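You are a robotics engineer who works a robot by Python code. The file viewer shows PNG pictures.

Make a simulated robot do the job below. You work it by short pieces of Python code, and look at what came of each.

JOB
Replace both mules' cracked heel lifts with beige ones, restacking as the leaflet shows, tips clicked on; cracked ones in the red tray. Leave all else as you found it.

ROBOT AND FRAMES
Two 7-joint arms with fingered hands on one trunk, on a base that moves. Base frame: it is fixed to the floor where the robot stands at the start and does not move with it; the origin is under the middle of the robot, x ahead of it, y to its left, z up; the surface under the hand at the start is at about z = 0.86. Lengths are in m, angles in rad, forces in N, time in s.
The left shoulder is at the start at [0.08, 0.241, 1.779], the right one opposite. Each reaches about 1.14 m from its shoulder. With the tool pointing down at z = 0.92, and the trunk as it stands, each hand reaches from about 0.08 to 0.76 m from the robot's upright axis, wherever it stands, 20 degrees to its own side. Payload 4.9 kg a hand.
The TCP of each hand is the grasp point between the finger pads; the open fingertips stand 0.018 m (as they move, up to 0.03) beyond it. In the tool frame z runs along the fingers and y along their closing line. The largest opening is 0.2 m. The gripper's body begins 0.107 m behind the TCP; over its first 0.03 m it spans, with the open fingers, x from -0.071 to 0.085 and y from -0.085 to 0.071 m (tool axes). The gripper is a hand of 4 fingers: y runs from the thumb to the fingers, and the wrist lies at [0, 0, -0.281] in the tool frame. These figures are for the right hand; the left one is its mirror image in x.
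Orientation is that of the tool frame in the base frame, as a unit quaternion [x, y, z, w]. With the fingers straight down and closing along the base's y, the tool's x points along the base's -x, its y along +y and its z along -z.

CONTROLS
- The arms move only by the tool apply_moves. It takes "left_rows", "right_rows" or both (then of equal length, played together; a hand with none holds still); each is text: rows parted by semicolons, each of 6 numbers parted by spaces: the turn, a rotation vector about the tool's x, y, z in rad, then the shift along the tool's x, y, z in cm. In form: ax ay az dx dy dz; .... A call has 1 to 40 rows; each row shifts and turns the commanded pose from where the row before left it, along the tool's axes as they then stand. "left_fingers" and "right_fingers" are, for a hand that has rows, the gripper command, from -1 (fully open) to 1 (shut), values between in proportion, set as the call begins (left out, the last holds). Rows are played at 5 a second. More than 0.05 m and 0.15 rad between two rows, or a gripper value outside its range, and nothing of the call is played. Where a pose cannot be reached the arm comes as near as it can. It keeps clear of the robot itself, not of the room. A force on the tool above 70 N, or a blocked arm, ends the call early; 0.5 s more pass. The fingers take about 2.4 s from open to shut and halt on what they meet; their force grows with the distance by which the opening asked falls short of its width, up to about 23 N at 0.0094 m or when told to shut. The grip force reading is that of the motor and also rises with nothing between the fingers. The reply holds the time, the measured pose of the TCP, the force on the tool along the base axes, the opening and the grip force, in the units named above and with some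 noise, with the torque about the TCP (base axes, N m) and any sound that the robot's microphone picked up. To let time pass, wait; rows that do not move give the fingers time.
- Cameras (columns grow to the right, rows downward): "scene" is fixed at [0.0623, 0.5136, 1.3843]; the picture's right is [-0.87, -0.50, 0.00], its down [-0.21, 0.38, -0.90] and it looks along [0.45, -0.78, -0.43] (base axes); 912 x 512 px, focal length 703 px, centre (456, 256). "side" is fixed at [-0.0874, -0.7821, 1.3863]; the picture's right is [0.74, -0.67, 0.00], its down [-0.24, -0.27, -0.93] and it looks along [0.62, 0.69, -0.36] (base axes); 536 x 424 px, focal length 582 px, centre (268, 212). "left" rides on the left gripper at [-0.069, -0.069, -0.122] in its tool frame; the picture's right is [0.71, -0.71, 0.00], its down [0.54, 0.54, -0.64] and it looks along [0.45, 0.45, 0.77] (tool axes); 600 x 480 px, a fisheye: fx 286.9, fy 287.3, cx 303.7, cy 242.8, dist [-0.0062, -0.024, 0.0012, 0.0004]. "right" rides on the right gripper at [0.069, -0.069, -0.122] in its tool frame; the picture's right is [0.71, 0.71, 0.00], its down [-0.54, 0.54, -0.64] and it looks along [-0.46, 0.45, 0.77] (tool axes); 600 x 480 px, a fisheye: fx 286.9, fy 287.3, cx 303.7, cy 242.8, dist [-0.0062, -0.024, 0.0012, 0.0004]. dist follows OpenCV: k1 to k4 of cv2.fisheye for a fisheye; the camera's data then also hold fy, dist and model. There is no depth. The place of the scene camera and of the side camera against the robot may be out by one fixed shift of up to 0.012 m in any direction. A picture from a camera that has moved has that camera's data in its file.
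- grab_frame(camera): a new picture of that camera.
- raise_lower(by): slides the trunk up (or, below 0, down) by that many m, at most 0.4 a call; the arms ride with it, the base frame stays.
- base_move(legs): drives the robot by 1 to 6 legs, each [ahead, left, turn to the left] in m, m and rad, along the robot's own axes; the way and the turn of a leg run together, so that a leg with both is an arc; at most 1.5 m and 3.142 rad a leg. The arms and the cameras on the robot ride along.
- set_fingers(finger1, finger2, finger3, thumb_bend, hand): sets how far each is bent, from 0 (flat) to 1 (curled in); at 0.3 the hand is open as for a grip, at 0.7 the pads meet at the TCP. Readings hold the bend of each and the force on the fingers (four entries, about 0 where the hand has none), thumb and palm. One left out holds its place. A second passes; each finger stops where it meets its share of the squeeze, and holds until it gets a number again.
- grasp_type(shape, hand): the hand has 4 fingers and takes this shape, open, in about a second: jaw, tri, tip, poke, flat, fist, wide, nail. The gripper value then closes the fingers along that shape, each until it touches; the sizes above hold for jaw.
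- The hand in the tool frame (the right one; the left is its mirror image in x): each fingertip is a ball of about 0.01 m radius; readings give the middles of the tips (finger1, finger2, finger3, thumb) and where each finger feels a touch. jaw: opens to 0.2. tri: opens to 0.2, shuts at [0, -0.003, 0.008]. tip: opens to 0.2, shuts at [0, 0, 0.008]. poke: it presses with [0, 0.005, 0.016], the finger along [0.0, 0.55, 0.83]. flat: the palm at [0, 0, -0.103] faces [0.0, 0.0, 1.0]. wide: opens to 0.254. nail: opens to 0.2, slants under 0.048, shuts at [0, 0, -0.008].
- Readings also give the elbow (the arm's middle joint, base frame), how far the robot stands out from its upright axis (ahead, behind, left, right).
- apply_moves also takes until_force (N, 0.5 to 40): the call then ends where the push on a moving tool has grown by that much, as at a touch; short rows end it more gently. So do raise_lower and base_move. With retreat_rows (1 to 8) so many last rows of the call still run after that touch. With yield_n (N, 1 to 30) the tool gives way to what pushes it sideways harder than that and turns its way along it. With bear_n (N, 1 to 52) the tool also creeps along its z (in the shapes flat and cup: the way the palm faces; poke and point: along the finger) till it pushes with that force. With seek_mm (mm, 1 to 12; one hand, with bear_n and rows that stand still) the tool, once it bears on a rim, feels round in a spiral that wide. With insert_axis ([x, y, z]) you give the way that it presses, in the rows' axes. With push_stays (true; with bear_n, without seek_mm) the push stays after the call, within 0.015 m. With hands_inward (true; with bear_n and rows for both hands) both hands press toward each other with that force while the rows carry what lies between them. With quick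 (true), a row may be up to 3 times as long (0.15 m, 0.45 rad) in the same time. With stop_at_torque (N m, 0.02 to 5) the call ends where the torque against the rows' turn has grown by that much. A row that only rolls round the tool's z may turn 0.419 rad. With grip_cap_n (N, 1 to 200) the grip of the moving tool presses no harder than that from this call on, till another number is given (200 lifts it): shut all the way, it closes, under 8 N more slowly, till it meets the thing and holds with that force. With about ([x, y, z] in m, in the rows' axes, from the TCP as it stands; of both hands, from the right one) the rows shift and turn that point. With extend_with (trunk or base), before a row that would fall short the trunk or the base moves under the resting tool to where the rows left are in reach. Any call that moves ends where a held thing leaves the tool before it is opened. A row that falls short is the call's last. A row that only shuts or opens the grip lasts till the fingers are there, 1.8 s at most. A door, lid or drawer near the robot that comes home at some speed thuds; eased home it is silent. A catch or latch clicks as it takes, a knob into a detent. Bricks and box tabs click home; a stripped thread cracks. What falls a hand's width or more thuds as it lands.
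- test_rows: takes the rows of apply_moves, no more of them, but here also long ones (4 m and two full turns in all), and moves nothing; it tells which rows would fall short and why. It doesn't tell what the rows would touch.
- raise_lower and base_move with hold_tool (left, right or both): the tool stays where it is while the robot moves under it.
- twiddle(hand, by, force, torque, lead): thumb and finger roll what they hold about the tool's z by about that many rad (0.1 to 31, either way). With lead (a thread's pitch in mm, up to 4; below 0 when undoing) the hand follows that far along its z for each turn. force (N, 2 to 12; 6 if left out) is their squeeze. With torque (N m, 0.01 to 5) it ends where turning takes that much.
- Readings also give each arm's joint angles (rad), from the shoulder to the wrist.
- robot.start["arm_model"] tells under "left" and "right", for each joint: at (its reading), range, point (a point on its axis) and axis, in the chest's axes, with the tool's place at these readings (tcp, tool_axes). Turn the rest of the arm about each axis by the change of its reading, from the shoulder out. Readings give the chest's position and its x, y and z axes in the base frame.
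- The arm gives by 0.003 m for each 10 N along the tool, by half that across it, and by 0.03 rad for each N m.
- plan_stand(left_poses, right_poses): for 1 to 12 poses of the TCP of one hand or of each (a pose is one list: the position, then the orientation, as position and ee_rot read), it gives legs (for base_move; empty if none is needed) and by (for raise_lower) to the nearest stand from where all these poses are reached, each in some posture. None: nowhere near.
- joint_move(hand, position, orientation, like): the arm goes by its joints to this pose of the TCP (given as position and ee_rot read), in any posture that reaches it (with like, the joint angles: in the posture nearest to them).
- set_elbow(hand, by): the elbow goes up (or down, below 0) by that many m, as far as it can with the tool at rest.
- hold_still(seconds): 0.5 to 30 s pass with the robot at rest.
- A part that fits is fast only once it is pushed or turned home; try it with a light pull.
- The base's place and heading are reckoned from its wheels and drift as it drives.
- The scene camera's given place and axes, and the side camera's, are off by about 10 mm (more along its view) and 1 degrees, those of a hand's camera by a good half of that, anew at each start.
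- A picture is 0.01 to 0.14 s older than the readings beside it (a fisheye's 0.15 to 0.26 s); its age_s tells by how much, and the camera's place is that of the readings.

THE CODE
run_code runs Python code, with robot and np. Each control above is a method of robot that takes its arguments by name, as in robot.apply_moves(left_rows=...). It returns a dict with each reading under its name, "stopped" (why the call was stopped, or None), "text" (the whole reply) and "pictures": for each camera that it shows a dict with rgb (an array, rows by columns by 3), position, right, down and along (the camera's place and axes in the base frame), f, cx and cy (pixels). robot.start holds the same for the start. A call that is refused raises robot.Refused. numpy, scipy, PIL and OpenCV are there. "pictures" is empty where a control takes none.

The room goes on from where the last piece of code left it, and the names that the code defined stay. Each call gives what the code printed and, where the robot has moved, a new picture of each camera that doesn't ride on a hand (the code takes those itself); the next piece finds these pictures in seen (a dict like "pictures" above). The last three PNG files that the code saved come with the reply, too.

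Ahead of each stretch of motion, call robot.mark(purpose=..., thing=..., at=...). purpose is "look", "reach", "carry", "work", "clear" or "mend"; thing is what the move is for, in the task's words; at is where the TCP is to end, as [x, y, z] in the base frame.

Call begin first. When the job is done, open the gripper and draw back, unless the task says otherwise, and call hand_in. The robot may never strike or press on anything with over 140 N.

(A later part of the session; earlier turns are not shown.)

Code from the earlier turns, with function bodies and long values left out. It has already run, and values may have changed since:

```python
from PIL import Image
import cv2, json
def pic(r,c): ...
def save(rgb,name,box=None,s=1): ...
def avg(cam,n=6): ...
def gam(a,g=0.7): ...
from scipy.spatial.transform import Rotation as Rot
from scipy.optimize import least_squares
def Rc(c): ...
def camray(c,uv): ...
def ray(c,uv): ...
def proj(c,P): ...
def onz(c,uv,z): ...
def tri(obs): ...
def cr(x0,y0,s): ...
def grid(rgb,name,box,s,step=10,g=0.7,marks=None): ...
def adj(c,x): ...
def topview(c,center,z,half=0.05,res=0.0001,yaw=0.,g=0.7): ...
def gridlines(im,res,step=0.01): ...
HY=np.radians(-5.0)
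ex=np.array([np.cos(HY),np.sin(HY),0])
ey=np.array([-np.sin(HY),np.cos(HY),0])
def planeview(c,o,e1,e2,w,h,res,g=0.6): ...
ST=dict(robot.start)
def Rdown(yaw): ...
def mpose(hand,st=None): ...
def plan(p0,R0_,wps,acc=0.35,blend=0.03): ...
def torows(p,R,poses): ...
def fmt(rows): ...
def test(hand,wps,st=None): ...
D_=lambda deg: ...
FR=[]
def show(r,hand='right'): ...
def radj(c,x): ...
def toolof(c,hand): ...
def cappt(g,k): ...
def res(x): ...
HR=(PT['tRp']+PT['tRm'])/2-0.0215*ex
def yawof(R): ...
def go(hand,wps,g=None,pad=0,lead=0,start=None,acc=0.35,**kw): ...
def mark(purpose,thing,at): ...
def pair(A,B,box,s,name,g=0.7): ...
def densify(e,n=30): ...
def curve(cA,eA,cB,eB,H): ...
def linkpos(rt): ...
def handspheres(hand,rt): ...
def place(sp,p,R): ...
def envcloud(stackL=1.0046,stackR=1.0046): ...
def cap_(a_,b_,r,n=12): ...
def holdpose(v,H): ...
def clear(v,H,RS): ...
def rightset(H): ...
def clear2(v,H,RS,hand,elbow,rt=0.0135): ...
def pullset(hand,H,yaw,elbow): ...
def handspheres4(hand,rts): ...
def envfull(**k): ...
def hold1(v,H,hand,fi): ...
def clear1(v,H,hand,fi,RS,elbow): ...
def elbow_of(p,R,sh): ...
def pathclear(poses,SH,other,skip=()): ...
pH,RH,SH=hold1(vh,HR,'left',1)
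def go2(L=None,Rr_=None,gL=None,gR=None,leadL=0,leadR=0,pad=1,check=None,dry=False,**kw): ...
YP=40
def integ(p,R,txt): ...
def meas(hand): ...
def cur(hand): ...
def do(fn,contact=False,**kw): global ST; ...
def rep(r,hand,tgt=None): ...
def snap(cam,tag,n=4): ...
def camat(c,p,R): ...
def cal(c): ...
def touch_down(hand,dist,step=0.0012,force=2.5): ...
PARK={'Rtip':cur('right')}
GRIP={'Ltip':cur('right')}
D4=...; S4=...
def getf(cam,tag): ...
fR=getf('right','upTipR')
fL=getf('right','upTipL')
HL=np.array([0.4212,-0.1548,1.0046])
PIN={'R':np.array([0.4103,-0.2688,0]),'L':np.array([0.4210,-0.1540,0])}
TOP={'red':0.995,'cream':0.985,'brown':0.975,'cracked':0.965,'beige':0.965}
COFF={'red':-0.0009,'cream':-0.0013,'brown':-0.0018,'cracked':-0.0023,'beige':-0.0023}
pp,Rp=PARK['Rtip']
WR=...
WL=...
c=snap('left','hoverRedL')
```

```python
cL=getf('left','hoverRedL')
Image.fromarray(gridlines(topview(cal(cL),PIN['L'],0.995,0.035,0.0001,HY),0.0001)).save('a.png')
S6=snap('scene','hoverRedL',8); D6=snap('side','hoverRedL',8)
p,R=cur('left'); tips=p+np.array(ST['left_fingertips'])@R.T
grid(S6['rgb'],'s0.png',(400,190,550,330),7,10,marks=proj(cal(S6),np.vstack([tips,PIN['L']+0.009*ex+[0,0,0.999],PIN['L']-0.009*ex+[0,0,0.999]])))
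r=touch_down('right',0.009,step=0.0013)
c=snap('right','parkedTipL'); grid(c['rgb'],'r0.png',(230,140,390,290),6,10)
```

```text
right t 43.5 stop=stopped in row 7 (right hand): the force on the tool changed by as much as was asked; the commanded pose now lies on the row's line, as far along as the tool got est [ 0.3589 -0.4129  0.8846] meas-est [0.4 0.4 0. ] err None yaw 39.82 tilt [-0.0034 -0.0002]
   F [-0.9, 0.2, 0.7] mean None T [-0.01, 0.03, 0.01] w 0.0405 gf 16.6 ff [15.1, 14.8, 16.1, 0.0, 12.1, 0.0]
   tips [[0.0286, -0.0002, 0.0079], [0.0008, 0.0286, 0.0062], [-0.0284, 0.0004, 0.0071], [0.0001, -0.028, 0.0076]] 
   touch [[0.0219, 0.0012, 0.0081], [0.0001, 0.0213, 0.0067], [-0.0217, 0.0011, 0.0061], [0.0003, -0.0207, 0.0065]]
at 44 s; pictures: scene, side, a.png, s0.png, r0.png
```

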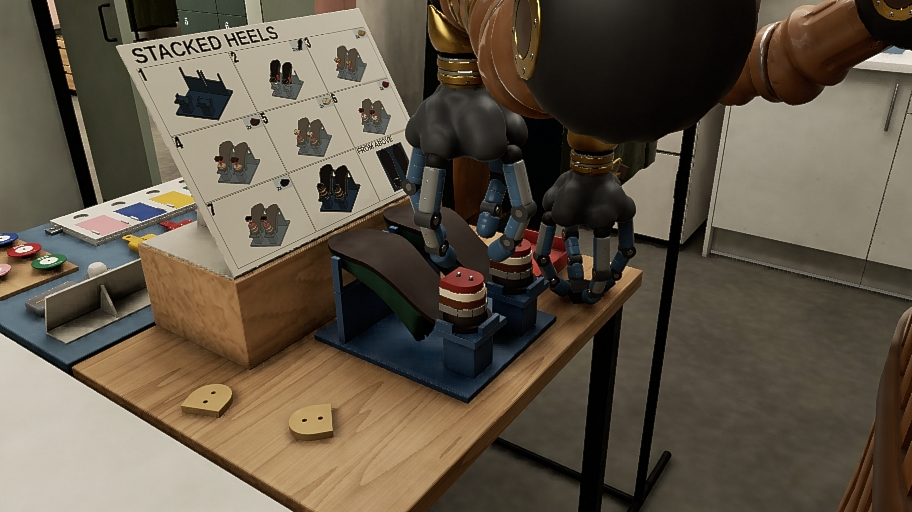

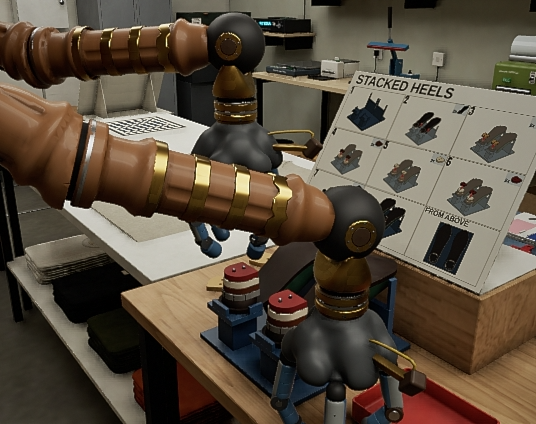

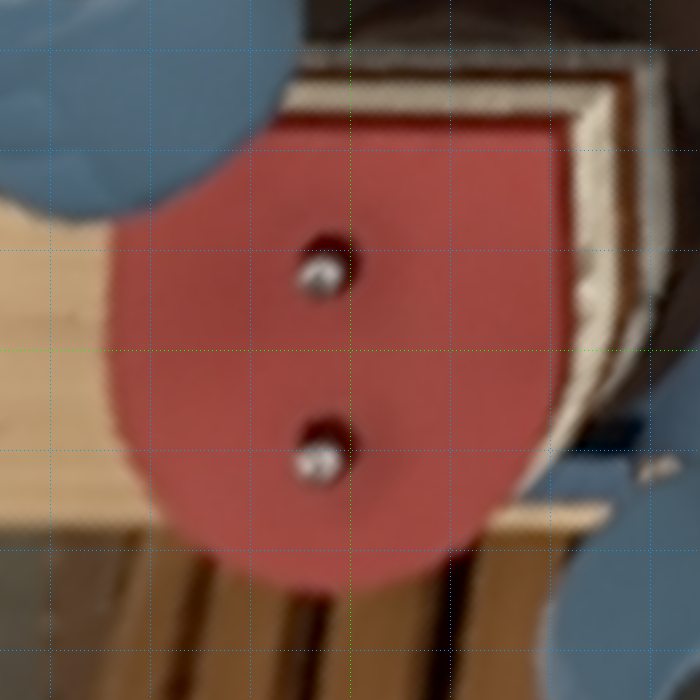

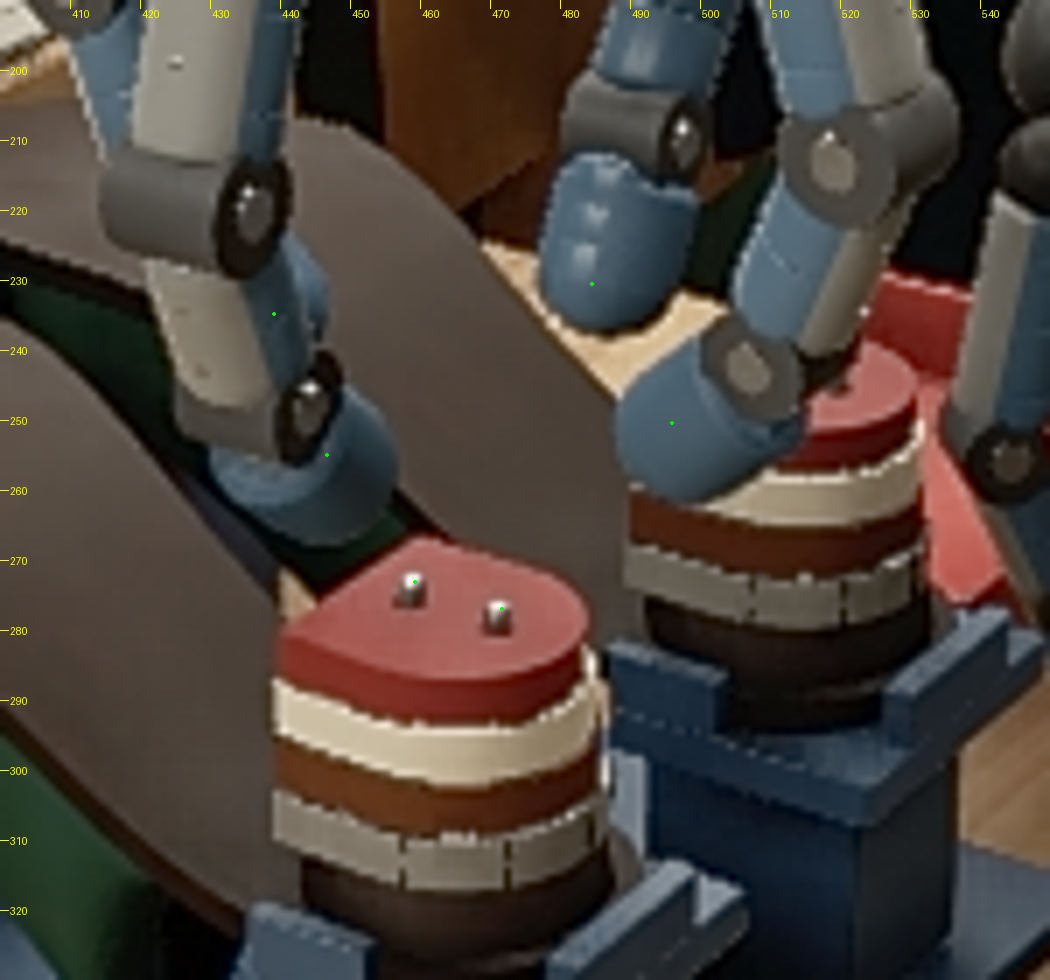

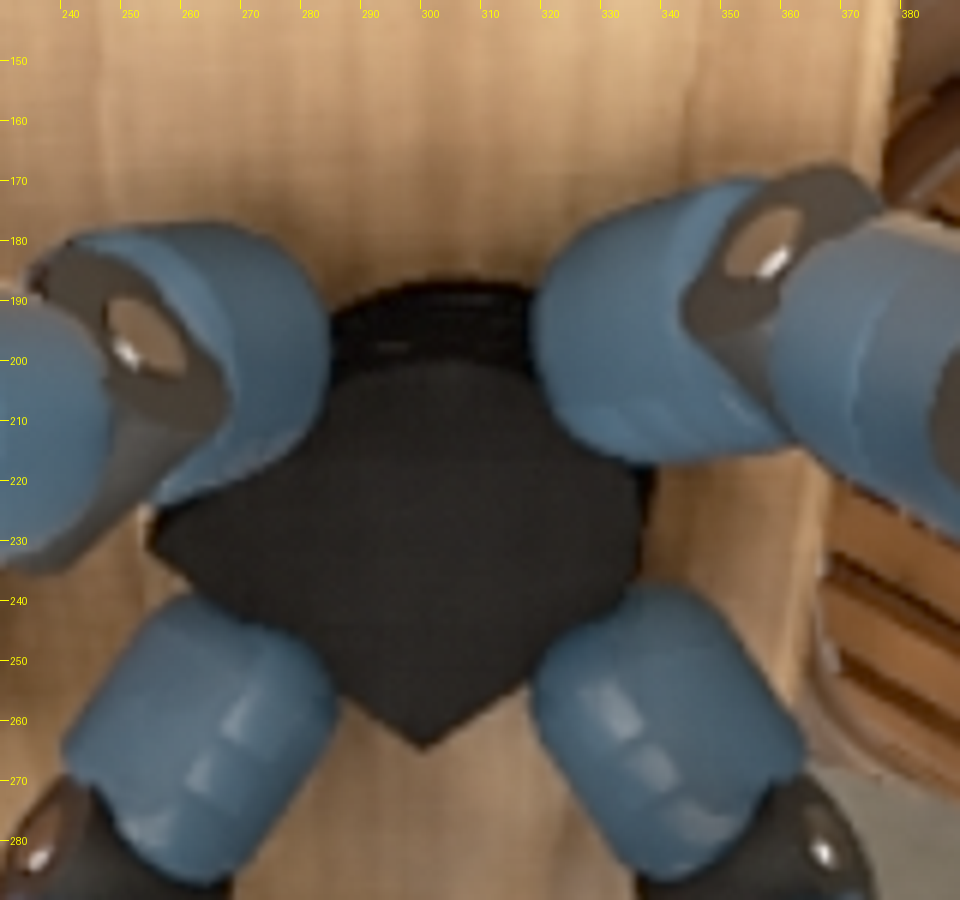

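```python
PARK['Ltip']=cur('right')
PIN['L']=PIN['L']+0.0013*ey-0.0005*ex
GZ=0.0055   # TCP over a lift's top when gripping
def grippose(side,kind): return PIN[side]+COFF[kind]*ex+[0,0,TOP[kind]+GZ]
tgt=grippose('L','red'); pr,_=cur('right')
mark('reach',"left mule's red lift",tgt)
r=go2([(tgt,Rdown(HY),0.07)],[(pr+[0,0,0.03],None,0.1),(np.array([0.362,-0.405,1.02]),D_(25),0.2)],gR=0.39,leadR=2,pad=1)
pre=snap('left','preRedL')
r=do(robot.apply_moves,left_rows='0 0 0 0 0 0',left_fingers=1.0,grip_cap_n=9); rep(r,'left')
GRIP['Lred']=cur('left'); c=snap('left','gripRedL'); pair(pre,c,(235,130,385,290),4.8,'l0.png')
S7=snap('scene','gripRedL',6); grid(S7['rgb'],'s0.png',(420,230,610,330),7,10)
```

```text
left t 45.9 stop=None est [ 0.4194 -0.153   1.0007] meas-est [-0.5 -0.7  0.4] err [-0.3 -0.4  0.2] yaw -4.92 tilt [-0.0003 -0.001 ]
   F [-0.3, 0.7, 0.4] mean None T [-0.02, 0.0, 0.01] w 0.0614 gf 0.0 ff [0.0, 0.1, 0.0, 0.1, 0.0, 0.0]
   tips [[-0.0393, 0.0006, 0.0081], [-0.0008, 0.0398, 0.0087], [0.0401, -0.0005, 0.0083], [-0.0003, -0.0401, 0.008]] 
   touch None
right t 45.9 stop=None est [ 0.3624 -0.4052  1.0202] meas-est [ 0.6 -0.3  0.1] err [ 0.4 -0.2  0.2] yaw 25.07 tilt [0.0008 0.0007]
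   F [-0.4, -0.3, 0.3] mean None T [-0.01, -0.02, 0.0] w 0.0606 gf 0.1 ff [0.1, 0.1, 0.0, 0.1, 0.1, 0.0]
   tips [[0.0398, -0.0004, 0.0081], [0.0001, 0.04, 0.0074], [-0.0403, 0.0, 0.0077], [0.0, -0.0399, 0.0086]] 
   touch None
left t 47.2 stop=None est [ 0.4194 -0.153   1.0007] meas-est [-0.4 -0.6  0.3] err None yaw -4.92 tilt [-0.0003 -0.001 ]
   F [0.3, -0.6, -0.4] mean [0.07, 0.04, 0.59] T [-0.03, 0.0, 0.01] w 0.0402 gf 9.0 ff [5.7, 5.4, 4.7, 0.0, 5.7, 0.1]
   tips [[-0.0311, 0.0003, 0.0081], [0.0006, 0.0294, 0.0076], [0.029, 0.0, 0.0082], [0.0003, -0.0303, 0.0071]] 
   touch [[-0.0235, -0.0003, 0.0088], [-0.0004, 0.0222, 0.0078], [0.021, -0.0003, 0.0087], [-0.0007, -0.022, 0.0071]]
at 47 s; pictures: scene, side, l0.png, s0.png
```

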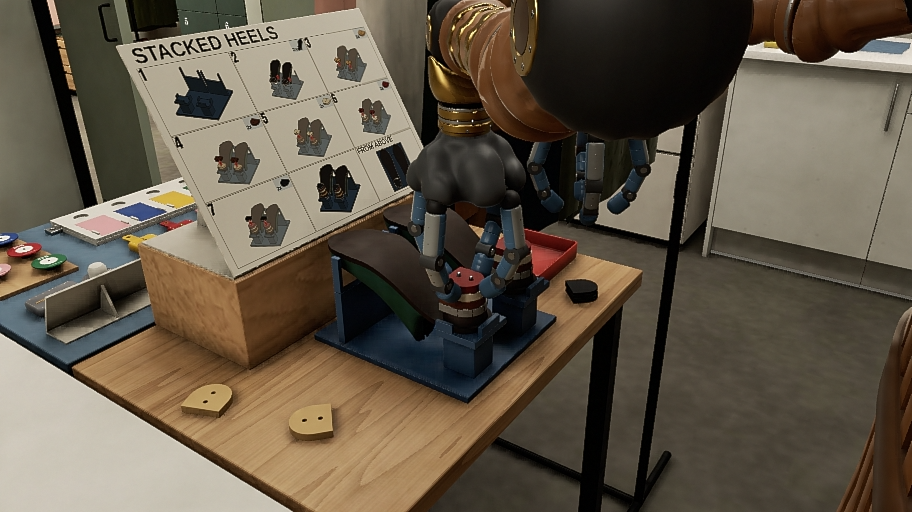

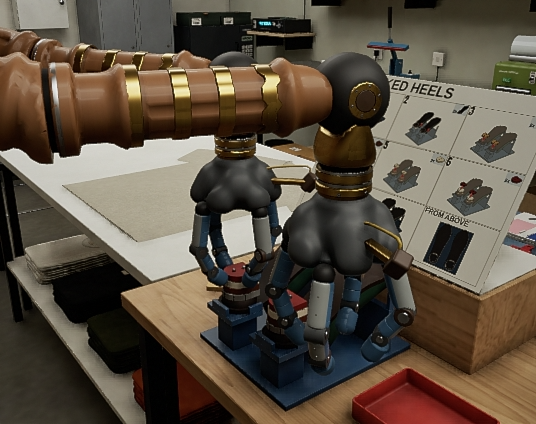

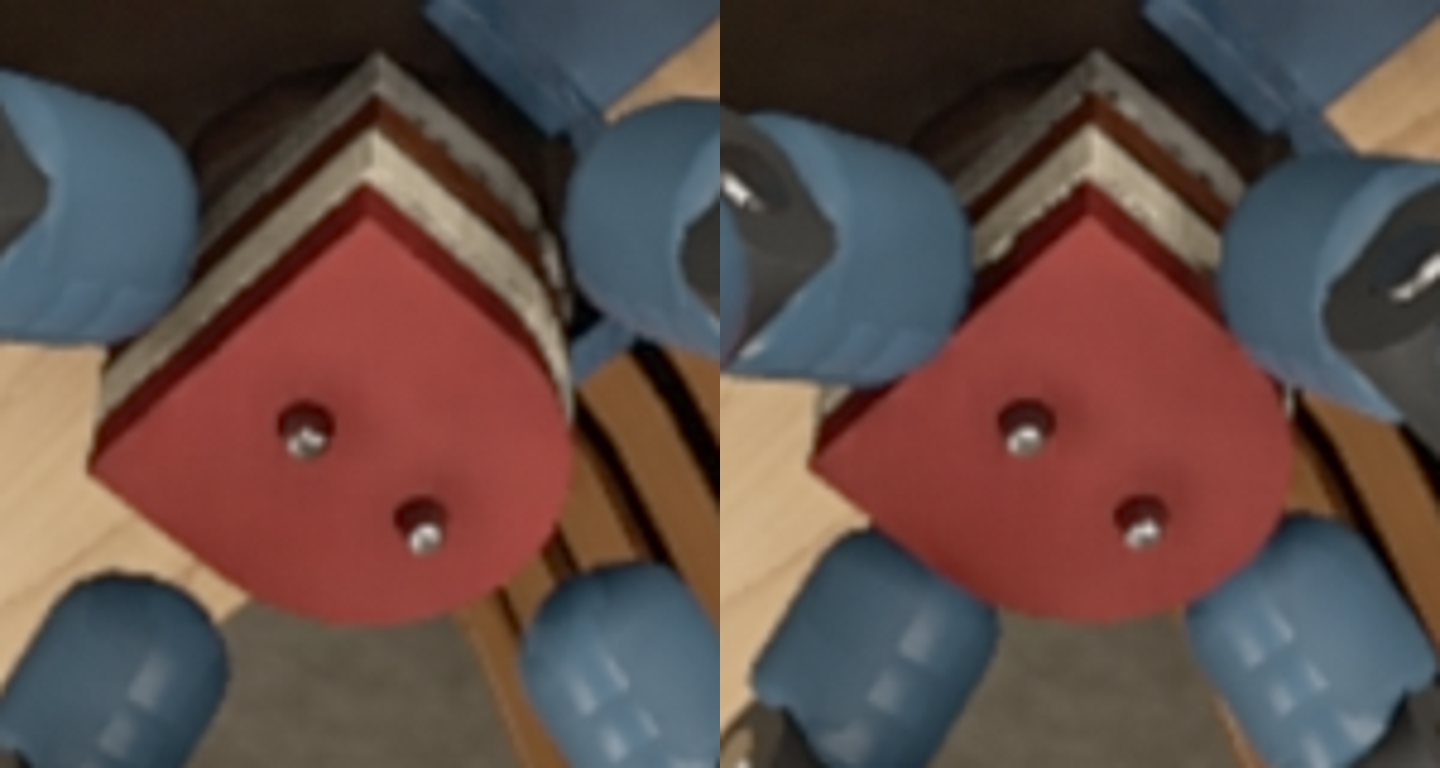

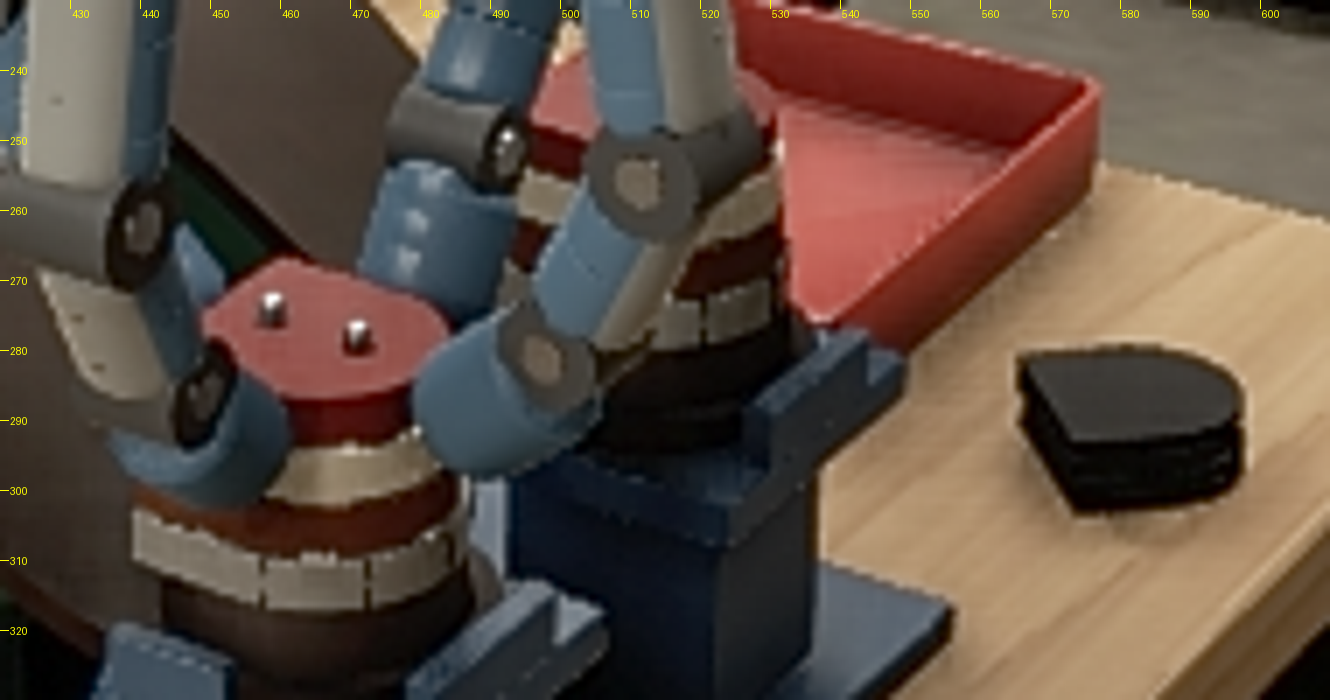

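```python
pl,Rl=cur('left')
mark('carry',"left mule's red lift",[0.405,0.0,0.879])
r=go('left',[(pl+[0,0,0.022],None,0.025)],pad=2)
c=snap('left','upRedL'); pair(getf('left','gripRedL'),c,(235,120,385,290),4.8,'l0.png')
S8=snap('scene','upRedL',8); D8=snap('side','upRedL',8); grid(S8['rgb'],'s0.png',(420,230,520,330),9,10); grid(D8['rgb'],'d0.png',(195,230,285,320),10,10)
```

```text
left t 48.8 stop=None est [ 0.4195 -0.153   1.0224] meas-est [ 0.   0.  -0.8] err [ 0.   0.  -0.3] yaw -4.87 tilt [-0.0003 -0.0014]
   F [0.2, -1.2, -0.4] mean [-0.18, 0.1, -0.07] T [0.0, 0.0, 0.01] w 0.0413 gf 9.0 ff [8.5, 8.5, 7.0, 0.0, 8.2, 0.0]
   tips [[-0.0311, 0.0003, 0.0081], [0.0006, 0.0294, 0.0076], [0.029, 0.0, 0.0082], [0.0003, -0.0303, 0.0071]] 
   touch [[-0.0242, 0.0, 0.0081], [-0.0007, 0.0215, 0.0079], [0.0215, -0.001, 0.0081], [-0.0013, -0.0213, 0.0079]]
at 49 s; pictures: scene, side, l0.png, s0.png, d0.png
```

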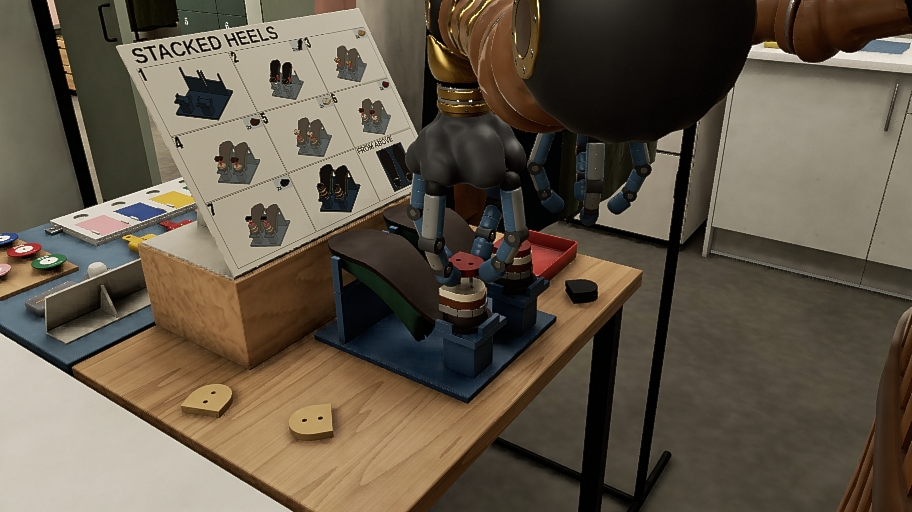

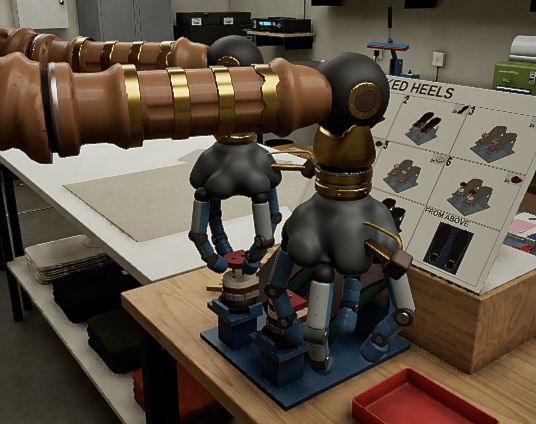

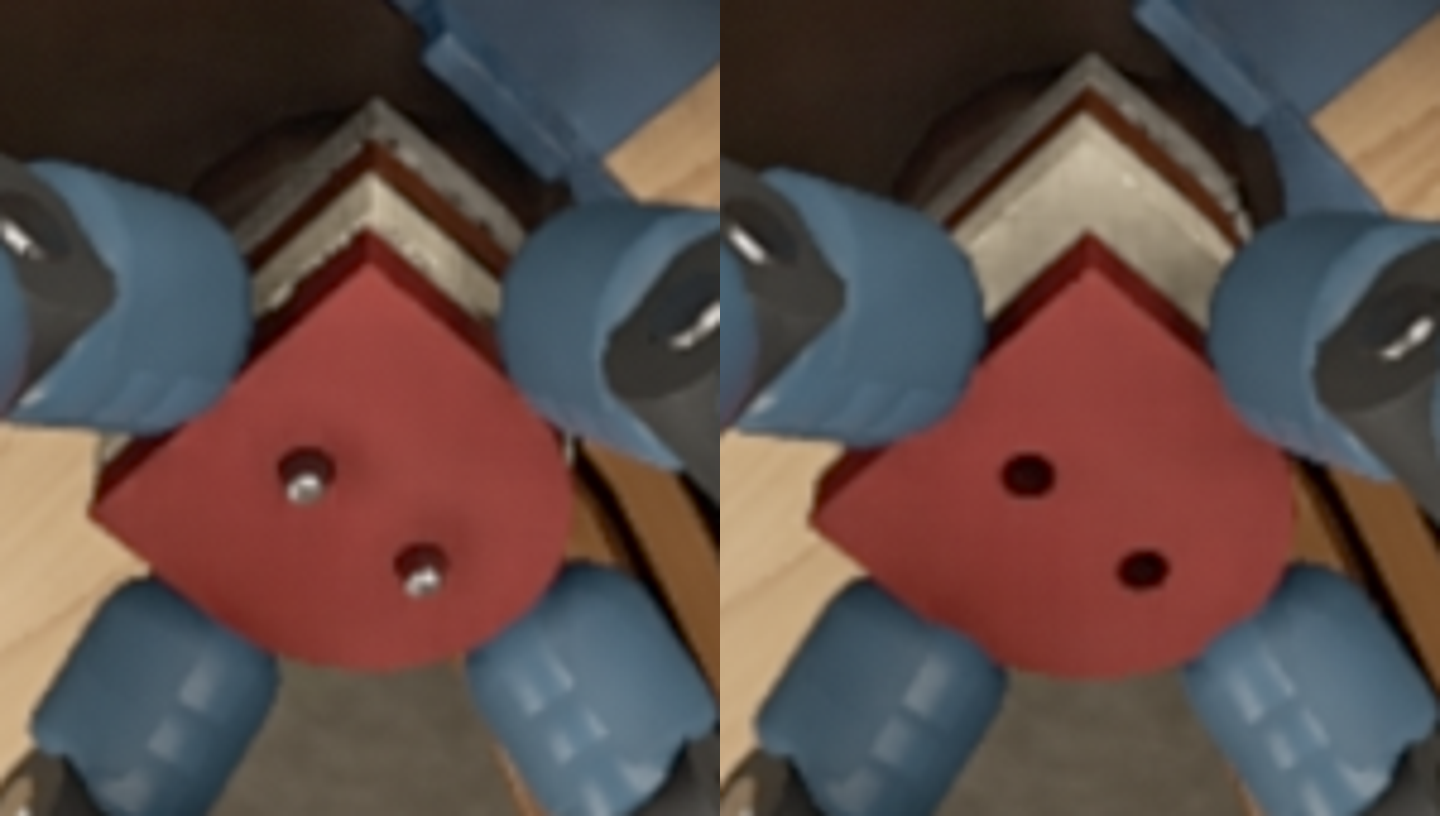

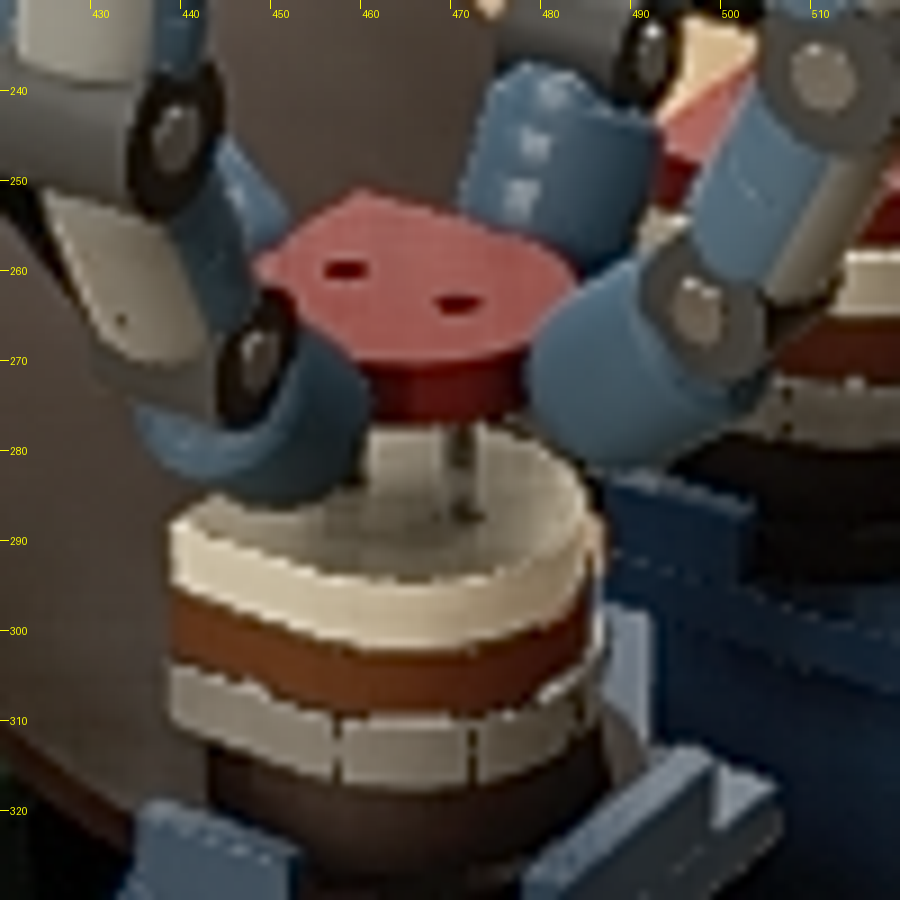

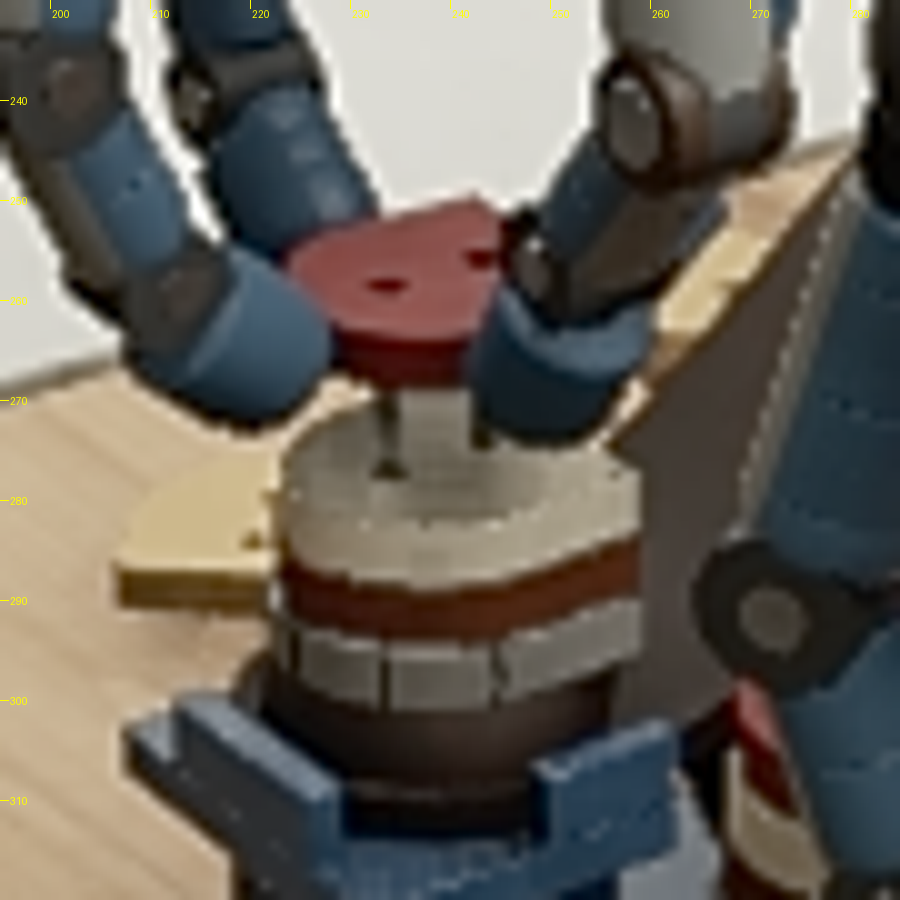

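```python
PILE_L=np.array([0.405,0.0,0]); PIN['L']=PIN['L']+0.001*ex
pl,_=cur('left')
def to_pile_L(z):
    pl,_=cur('left'); zc=max(pl[2],1.022)
    return ([(np.array([pl[0],pl[1],zc+0.016]),None,0.04,0.008)] if pl[2]<1.02 else [(pl+[0,0,0.012],None,0.08,0.008)])+[(np.array([0.407,-0.015,1.03]),None,0.22,0.05),(PILE_L+[0,0,z+0.025],Rdown(HY),0.2),(PILE_L+[0,0,z],None,0.04)]
def to_heel_R(tgt,zc=1.04):
    return [(np.array([tgt[0]-0.004,tgt[1]-0.012,zc]),Rdown(HY),0.2,0.02),(np.array([tgt[0],tgt[1],zc-0.012]),None,0.1,0.006),(tgt,None,0.07)]
tgt=grippose('R','red')
WL=to_pile_L(0.8798); WR=to_heel_R(tgt)
go2(WL,WR,leadR=5,check=(handspheres4('left',[0.03]*4),handspheres4('right',[0.04]*4)),dry=True)
```

```text
rows 15 hand-hand [112, 122, 148, 184, 216, 227, 217, 184, 151, 122, 105, 99, 96, 94, 94]
env [(13, 79), (18, 79), (17, 79), (30, 79), (47, 79), (52, 73), (43, 55), (38, 29), (30, 17), (20, 22), (13, 18), (5, 10), (0, 3), (0, 3), (0, 3)]
every row is in reach
at 49 s; pictures: scene, side
```

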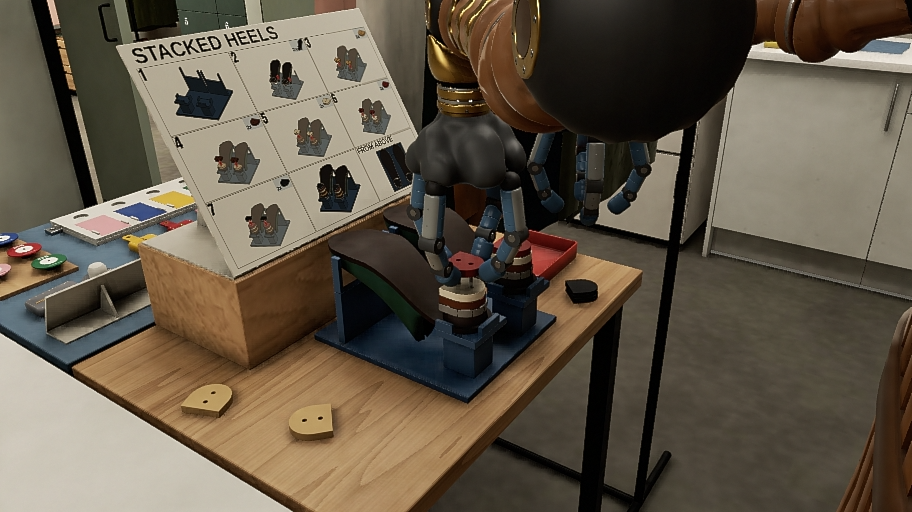

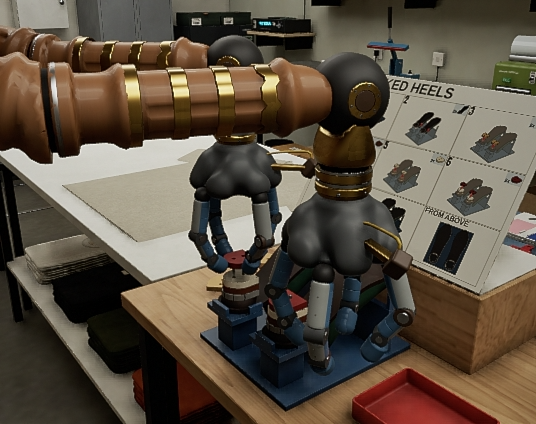

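```python
mark('carry',"left mule's red lift",PILE_L+[0,0,0.88])
r=go2(WL,WR,leadR=5,pad=2)
pre=snap('right','preRedR'); c=snap('left','parkRedL')
Image.fromarray(gridlines(topview(cal(pre),cur('right')[0],TOP['red'],0.035,0.0001,HY),0.0001)).save('a.png')
save(gam(c['rgb'],0.8),'l0.png',None,2)
```

```text
left t 52.2 stop=None est [0.4056 0.     0.8802] meas-est [0.6 0.  0.4] err [0.6 0.  0.4] yaw -4.94 tilt [-0.0005 -0.0011]
   F [0.1, -1.2, 0.9] mean [0.41, 0.03, 1.03] T [-0.04, -0.02, 0.0] w 0.0406 gf 9.0 ff [8.9, 9.0, 6.7, 0.0, 9.9, 0.0]
   tips [[-0.0311, 0.0003, 0.0081], [0.0006, 0.0294, 0.0076], [0.029, 0.0, 0.0082], [0.0, -0.0294, 0.0085]] 
   touch [[-0.0244, 0.0, 0.0077], [-0.0007, 0.0228, 0.0082], [0.0205, 0.001, 0.0077], [-0.0004, -0.0232, 0.0089]]
right t 52.2 stop=None est [ 0.4086 -0.2687  1.0006] meas-est [-0.9  0.   0.1] err [-0.8  0.   0.1] yaw -4.95 tilt [ 0.0004 -0.0012]
   F [0.1, -0.1, 0.9] mean [0.0, 0.13, -0.01] T [0.04, 0.01, -0.04] w 0.0606 gf 0.1 ff [0.0, 0.0, 0.0, 0.0, 0.0, 0.0]
   tips [[0.0398, -0.0004, 0.0081], [0.0001, 0.04, 0.0074], [-0.0403, 0.0, 0.0077], [0.0, -0.0399, 0.0086]] 
   touch None
at 52 s; pictures: scene, side, a.png, l0.png
```

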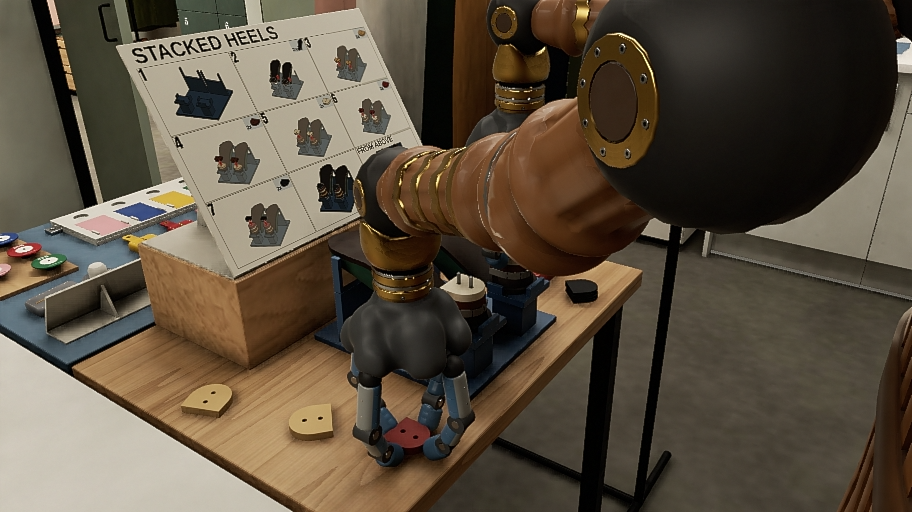

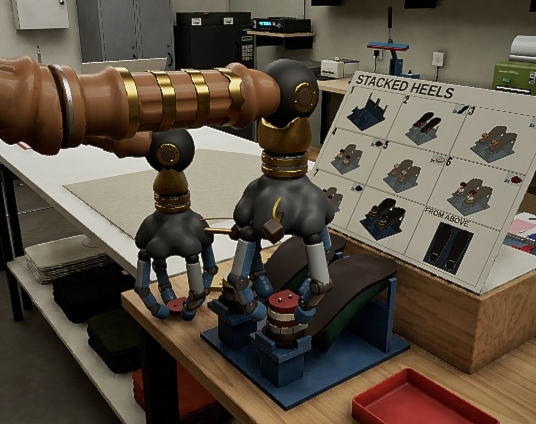

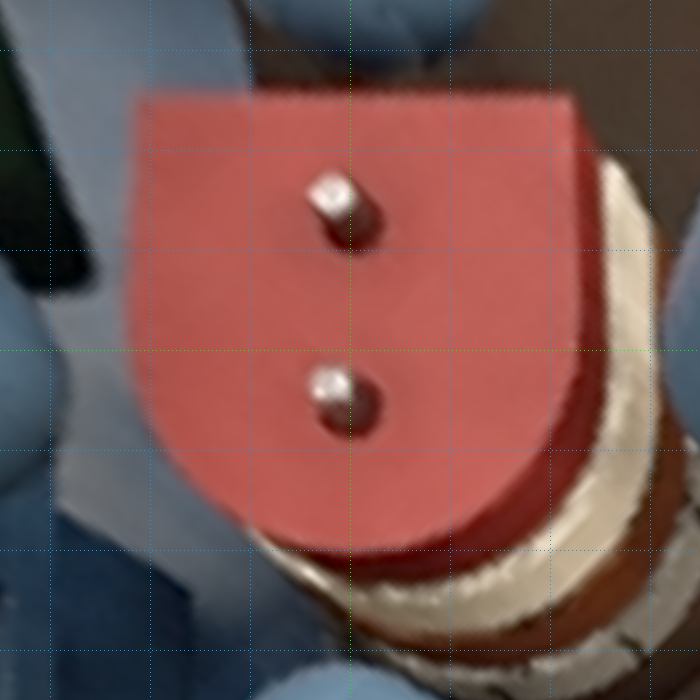

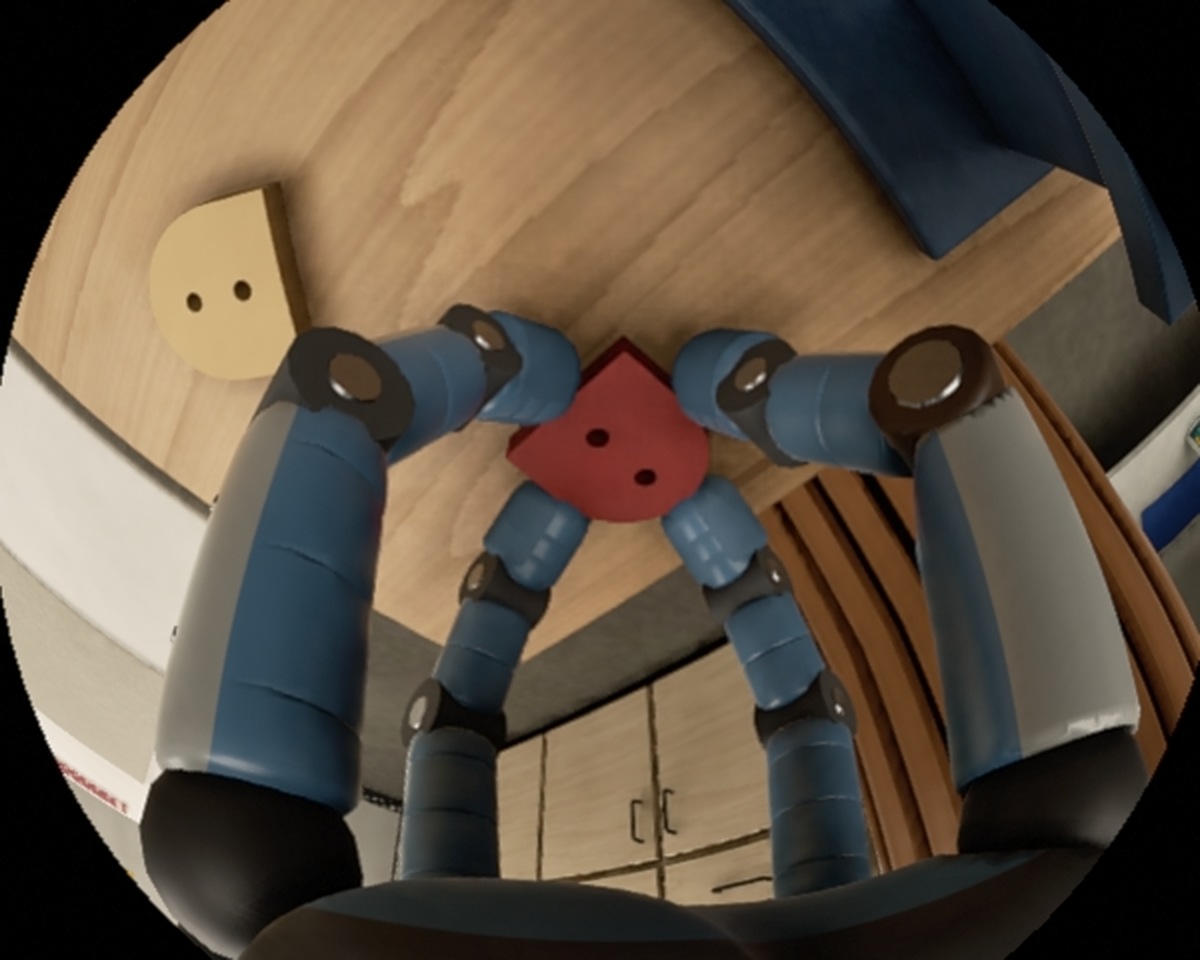

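```python
from scipy.ndimage import map_coordinates, gaussian_filter1d
SHAPE={'red':(0.0227,0.0222,0.0233),'cream':(0.0238,0.0222,0.0244),'brown':(0.0249,0.0222,0.0255),'cracked':(0.026,0.0222,0.0266),'beige':(0.026,0.0222,0.0266),'tip':(0.0213,0.0215,0.022)} # half width, front, back from the holes' middle
def outline(kind,n=70):
    hw,fr,bk=SHAPE[kind]; c=-(bk-hw); P=[];N=[]
    for t in np.linspace(-np.pi/2,np.pi/2,n//2): P.append([c-hw*np.cos(t),hw*np.sin(t)]); N.append([-np.cos(t),np.sin(t)])
    for sg in (-1,1):
        for t in np.linspace(0.12,0.88,n//7): P.append([c+t*(fr-c),sg*(hw-0.0012*t)]); N.append([0.05,sg])
    for t in np.linspace(-0.85,0.85,n//4): P.append([fr,t*(hw-0.0012)]); N.append([1,0])
    return np.array(P),np.array(N)
def sample(c,P):
    uv=proj(c,P)-0.5; return np.stack([map_coordinates(c['rgb'][...,k],[uv[...,1],uv[...,0]],order=1,mode='nearest') for k in range(3)],-1)
def fitD(c,kind,p0,yaw0,z,rng=0.004,name=None,iters=3):
    P,N=outline(kind); x=np.array([p0[0],p0[1],yaw0,1.0])
    for it in range(iters):
        cs_,sn=np.cos(x[2]),np.sin(x[2]); M=np.array([[cs_,-sn],[sn,cs_]]); W=x[:2]+x[3]*P@M.T; Nn=N@M.T
        w=rng if it==0 else 0.002; t=np.arange(-w-0.002,w+0.0021,0.0001)
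        Q=W[:,None]+t[None,:,None]*Nn[:,None]; I=np.sqrt(sample(c,np.concatenate([Q,np.full(Q.shape[:2]+(1,),z)],-1)).clip(1))
        inn=x[:2]+(0.68*P)@M.T; col=np.median(np.sqrt(sample(c,np.c_[inn,np.full(len(inn),z)]).clip(1)),0)
        G=np.linalg.norm(gaussian_filter1d(I,3,axis=1,order=1),axis=2); E=[];NN=[];PP=[]
        for i in range(len(P)):
            ins=I[i,:6].mean(0)
            if np.linalg.norm(ins-col)>0.2*np.linalg.norm(col) or np.linalg.norm(ins/np.linalg.norm(ins)-col/np.linalg.norm(col))>0.05: continue
            g=G[i,12:-12]; thr=max(0.025,0.35*g.max()); pk=[j for j in range(1,len(g)-1) if g[j]>thr and g[j]>=g[j-1] and g[j]>=g[j+1]]
            if not pk: continue
            j=pk[0]+12; o=I[i,min(j+14,len(t)-1)]
            if o[2]>o[0]*1.08 and (Nn[i]@(np.array(c['position'][:2])-W[i]))>-0.03: continue   # a finger in front
            E.append(W[i]+t[j]*Nn[i]); NN.append(N[i]); PP.append(P[i])
        E,NN,PP=map(np.array,(E,NN,PP))
        def f(y):
            M=np.array([[np.cos(y[2]),-np.sin(y[2])],[np.sin(y[2]),np.cos(y[2])]])
            return np.r_[(((E-y[:2])@M-y[3]*PP)*NN).sum(1)/0.00015,(y[3]-1)/0.01]
        so=least_squares(f,x,loss='cauchy',x_scale=[.001,.001,.03,.03]); x=so.x
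    rs=np.abs(so.fun[:-1])*0.15
    if name:
        im=gridlines(topview(c,x[:2],z,0.035,0.0001,x[2]),0.0001); M=np.array([[np.cos(x[2]),-np.sin(x[2])],[np.sin(x[2]),np.cos(x[2])]])
        for q in x[3]*P: cv2.circle(im,(int(350-q[1]/1e-4),int(350-q[0]/1e-4)),2,(255,255,0),-1)
        for q in (E-x[:2])@M: cv2.circle(im,(int(350-q[1]/1e-4),int(350-q[0]/1e-4)),2,(255,0,255),-1)
        if name=='ret': return x,im
        Image.fromarray(im).save(name)
    return x,(len(E),int((rs<0.3).sum()),round(float(np.median(rs)),2))
def inhand(c,kind,zt,name=None,p0=(0,0),yaw0=0.,rng=0.004):
    """part's holes' middle against the tool (x to the heel's front, y to its left), its top zt under the TCP"""
    cc=camat(c,np.zeros(3),Rdown(0)); x,q=fitD(cc,kind,p0,yaw0,-zt,name=name,rng=rng)
    if name!='ret': print('  %s %s: x %.2f y %.2f yaw %.2f scale %.3f'%(c['tag'],kind,1000*x[0],1000*x[1],np.degrees(x[2]),x[3]),q)
    return x,q
ims=[]
for cam,tag in (('right','preRedR'),('left','preRedL'),('left','gripRedL'),('left','upRedL'),('left','parkRedL')):
    inhand(getf(cam,tag),'red',GZ); ims.append(inhand(getf(cam,tag),'red',GZ,'ret')[1])
for tag in ('gripTipR','gripTipR2','upTipR','gripTipL','upTipL'): inhand(getf('right',tag),'tip',0.006)
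ims.append(inhand(getf('right','upTipL'),'tip',0.006,'ret')[1])
Image.fromarray(np.vstack([np.hstack(ims[:3]),np.hstack(ims[3:])])).resize((1500,1000)).save('a.png')
```

```text
preRedR red: x 3.31 y -0.46 yaw -0.41 scale 1.006 (68, 57, 0.15)
  preRedL red: x 0.80 y 1.09 yaw -0.59 scale 1.018 (72, 55, 0.12)
  gripRedL red: x 0.94 y 0.83 yaw -0.92 scale 1.018 (59, 46, 0.12)
  upRedL red: x 0.09 y 1.23 yaw -0.53 scale 1.030 (52, 36, 0.11)
  parkRedL red: x 0.40 y 1.78 yaw -0.93 scale 1.020 (56, 35, 0.19)
  gripTipR tip: x 0.08 y 0.59 yaw -0.54 scale 1.007 (41, 33, 0.11)
  gripTipR2 tip: x 0.10 y 0.13 yaw -0.43 scale 1.010 (41, 24, 0.21)
  upTipR tip: x 0.14 y -0.25 yaw 0.01 scale 1.003 (50, 24, 0.38)
  gripTipL tip: x 0.34 y 0.81 yaw -0.80 scale 1.005 (46, 33, 0.16)
  upTipL tip: x 0.48 y 1.05 yaw -1.43 scale 0.998 (46, 29, 0.18)
at 52 s; pictures: a.png
```

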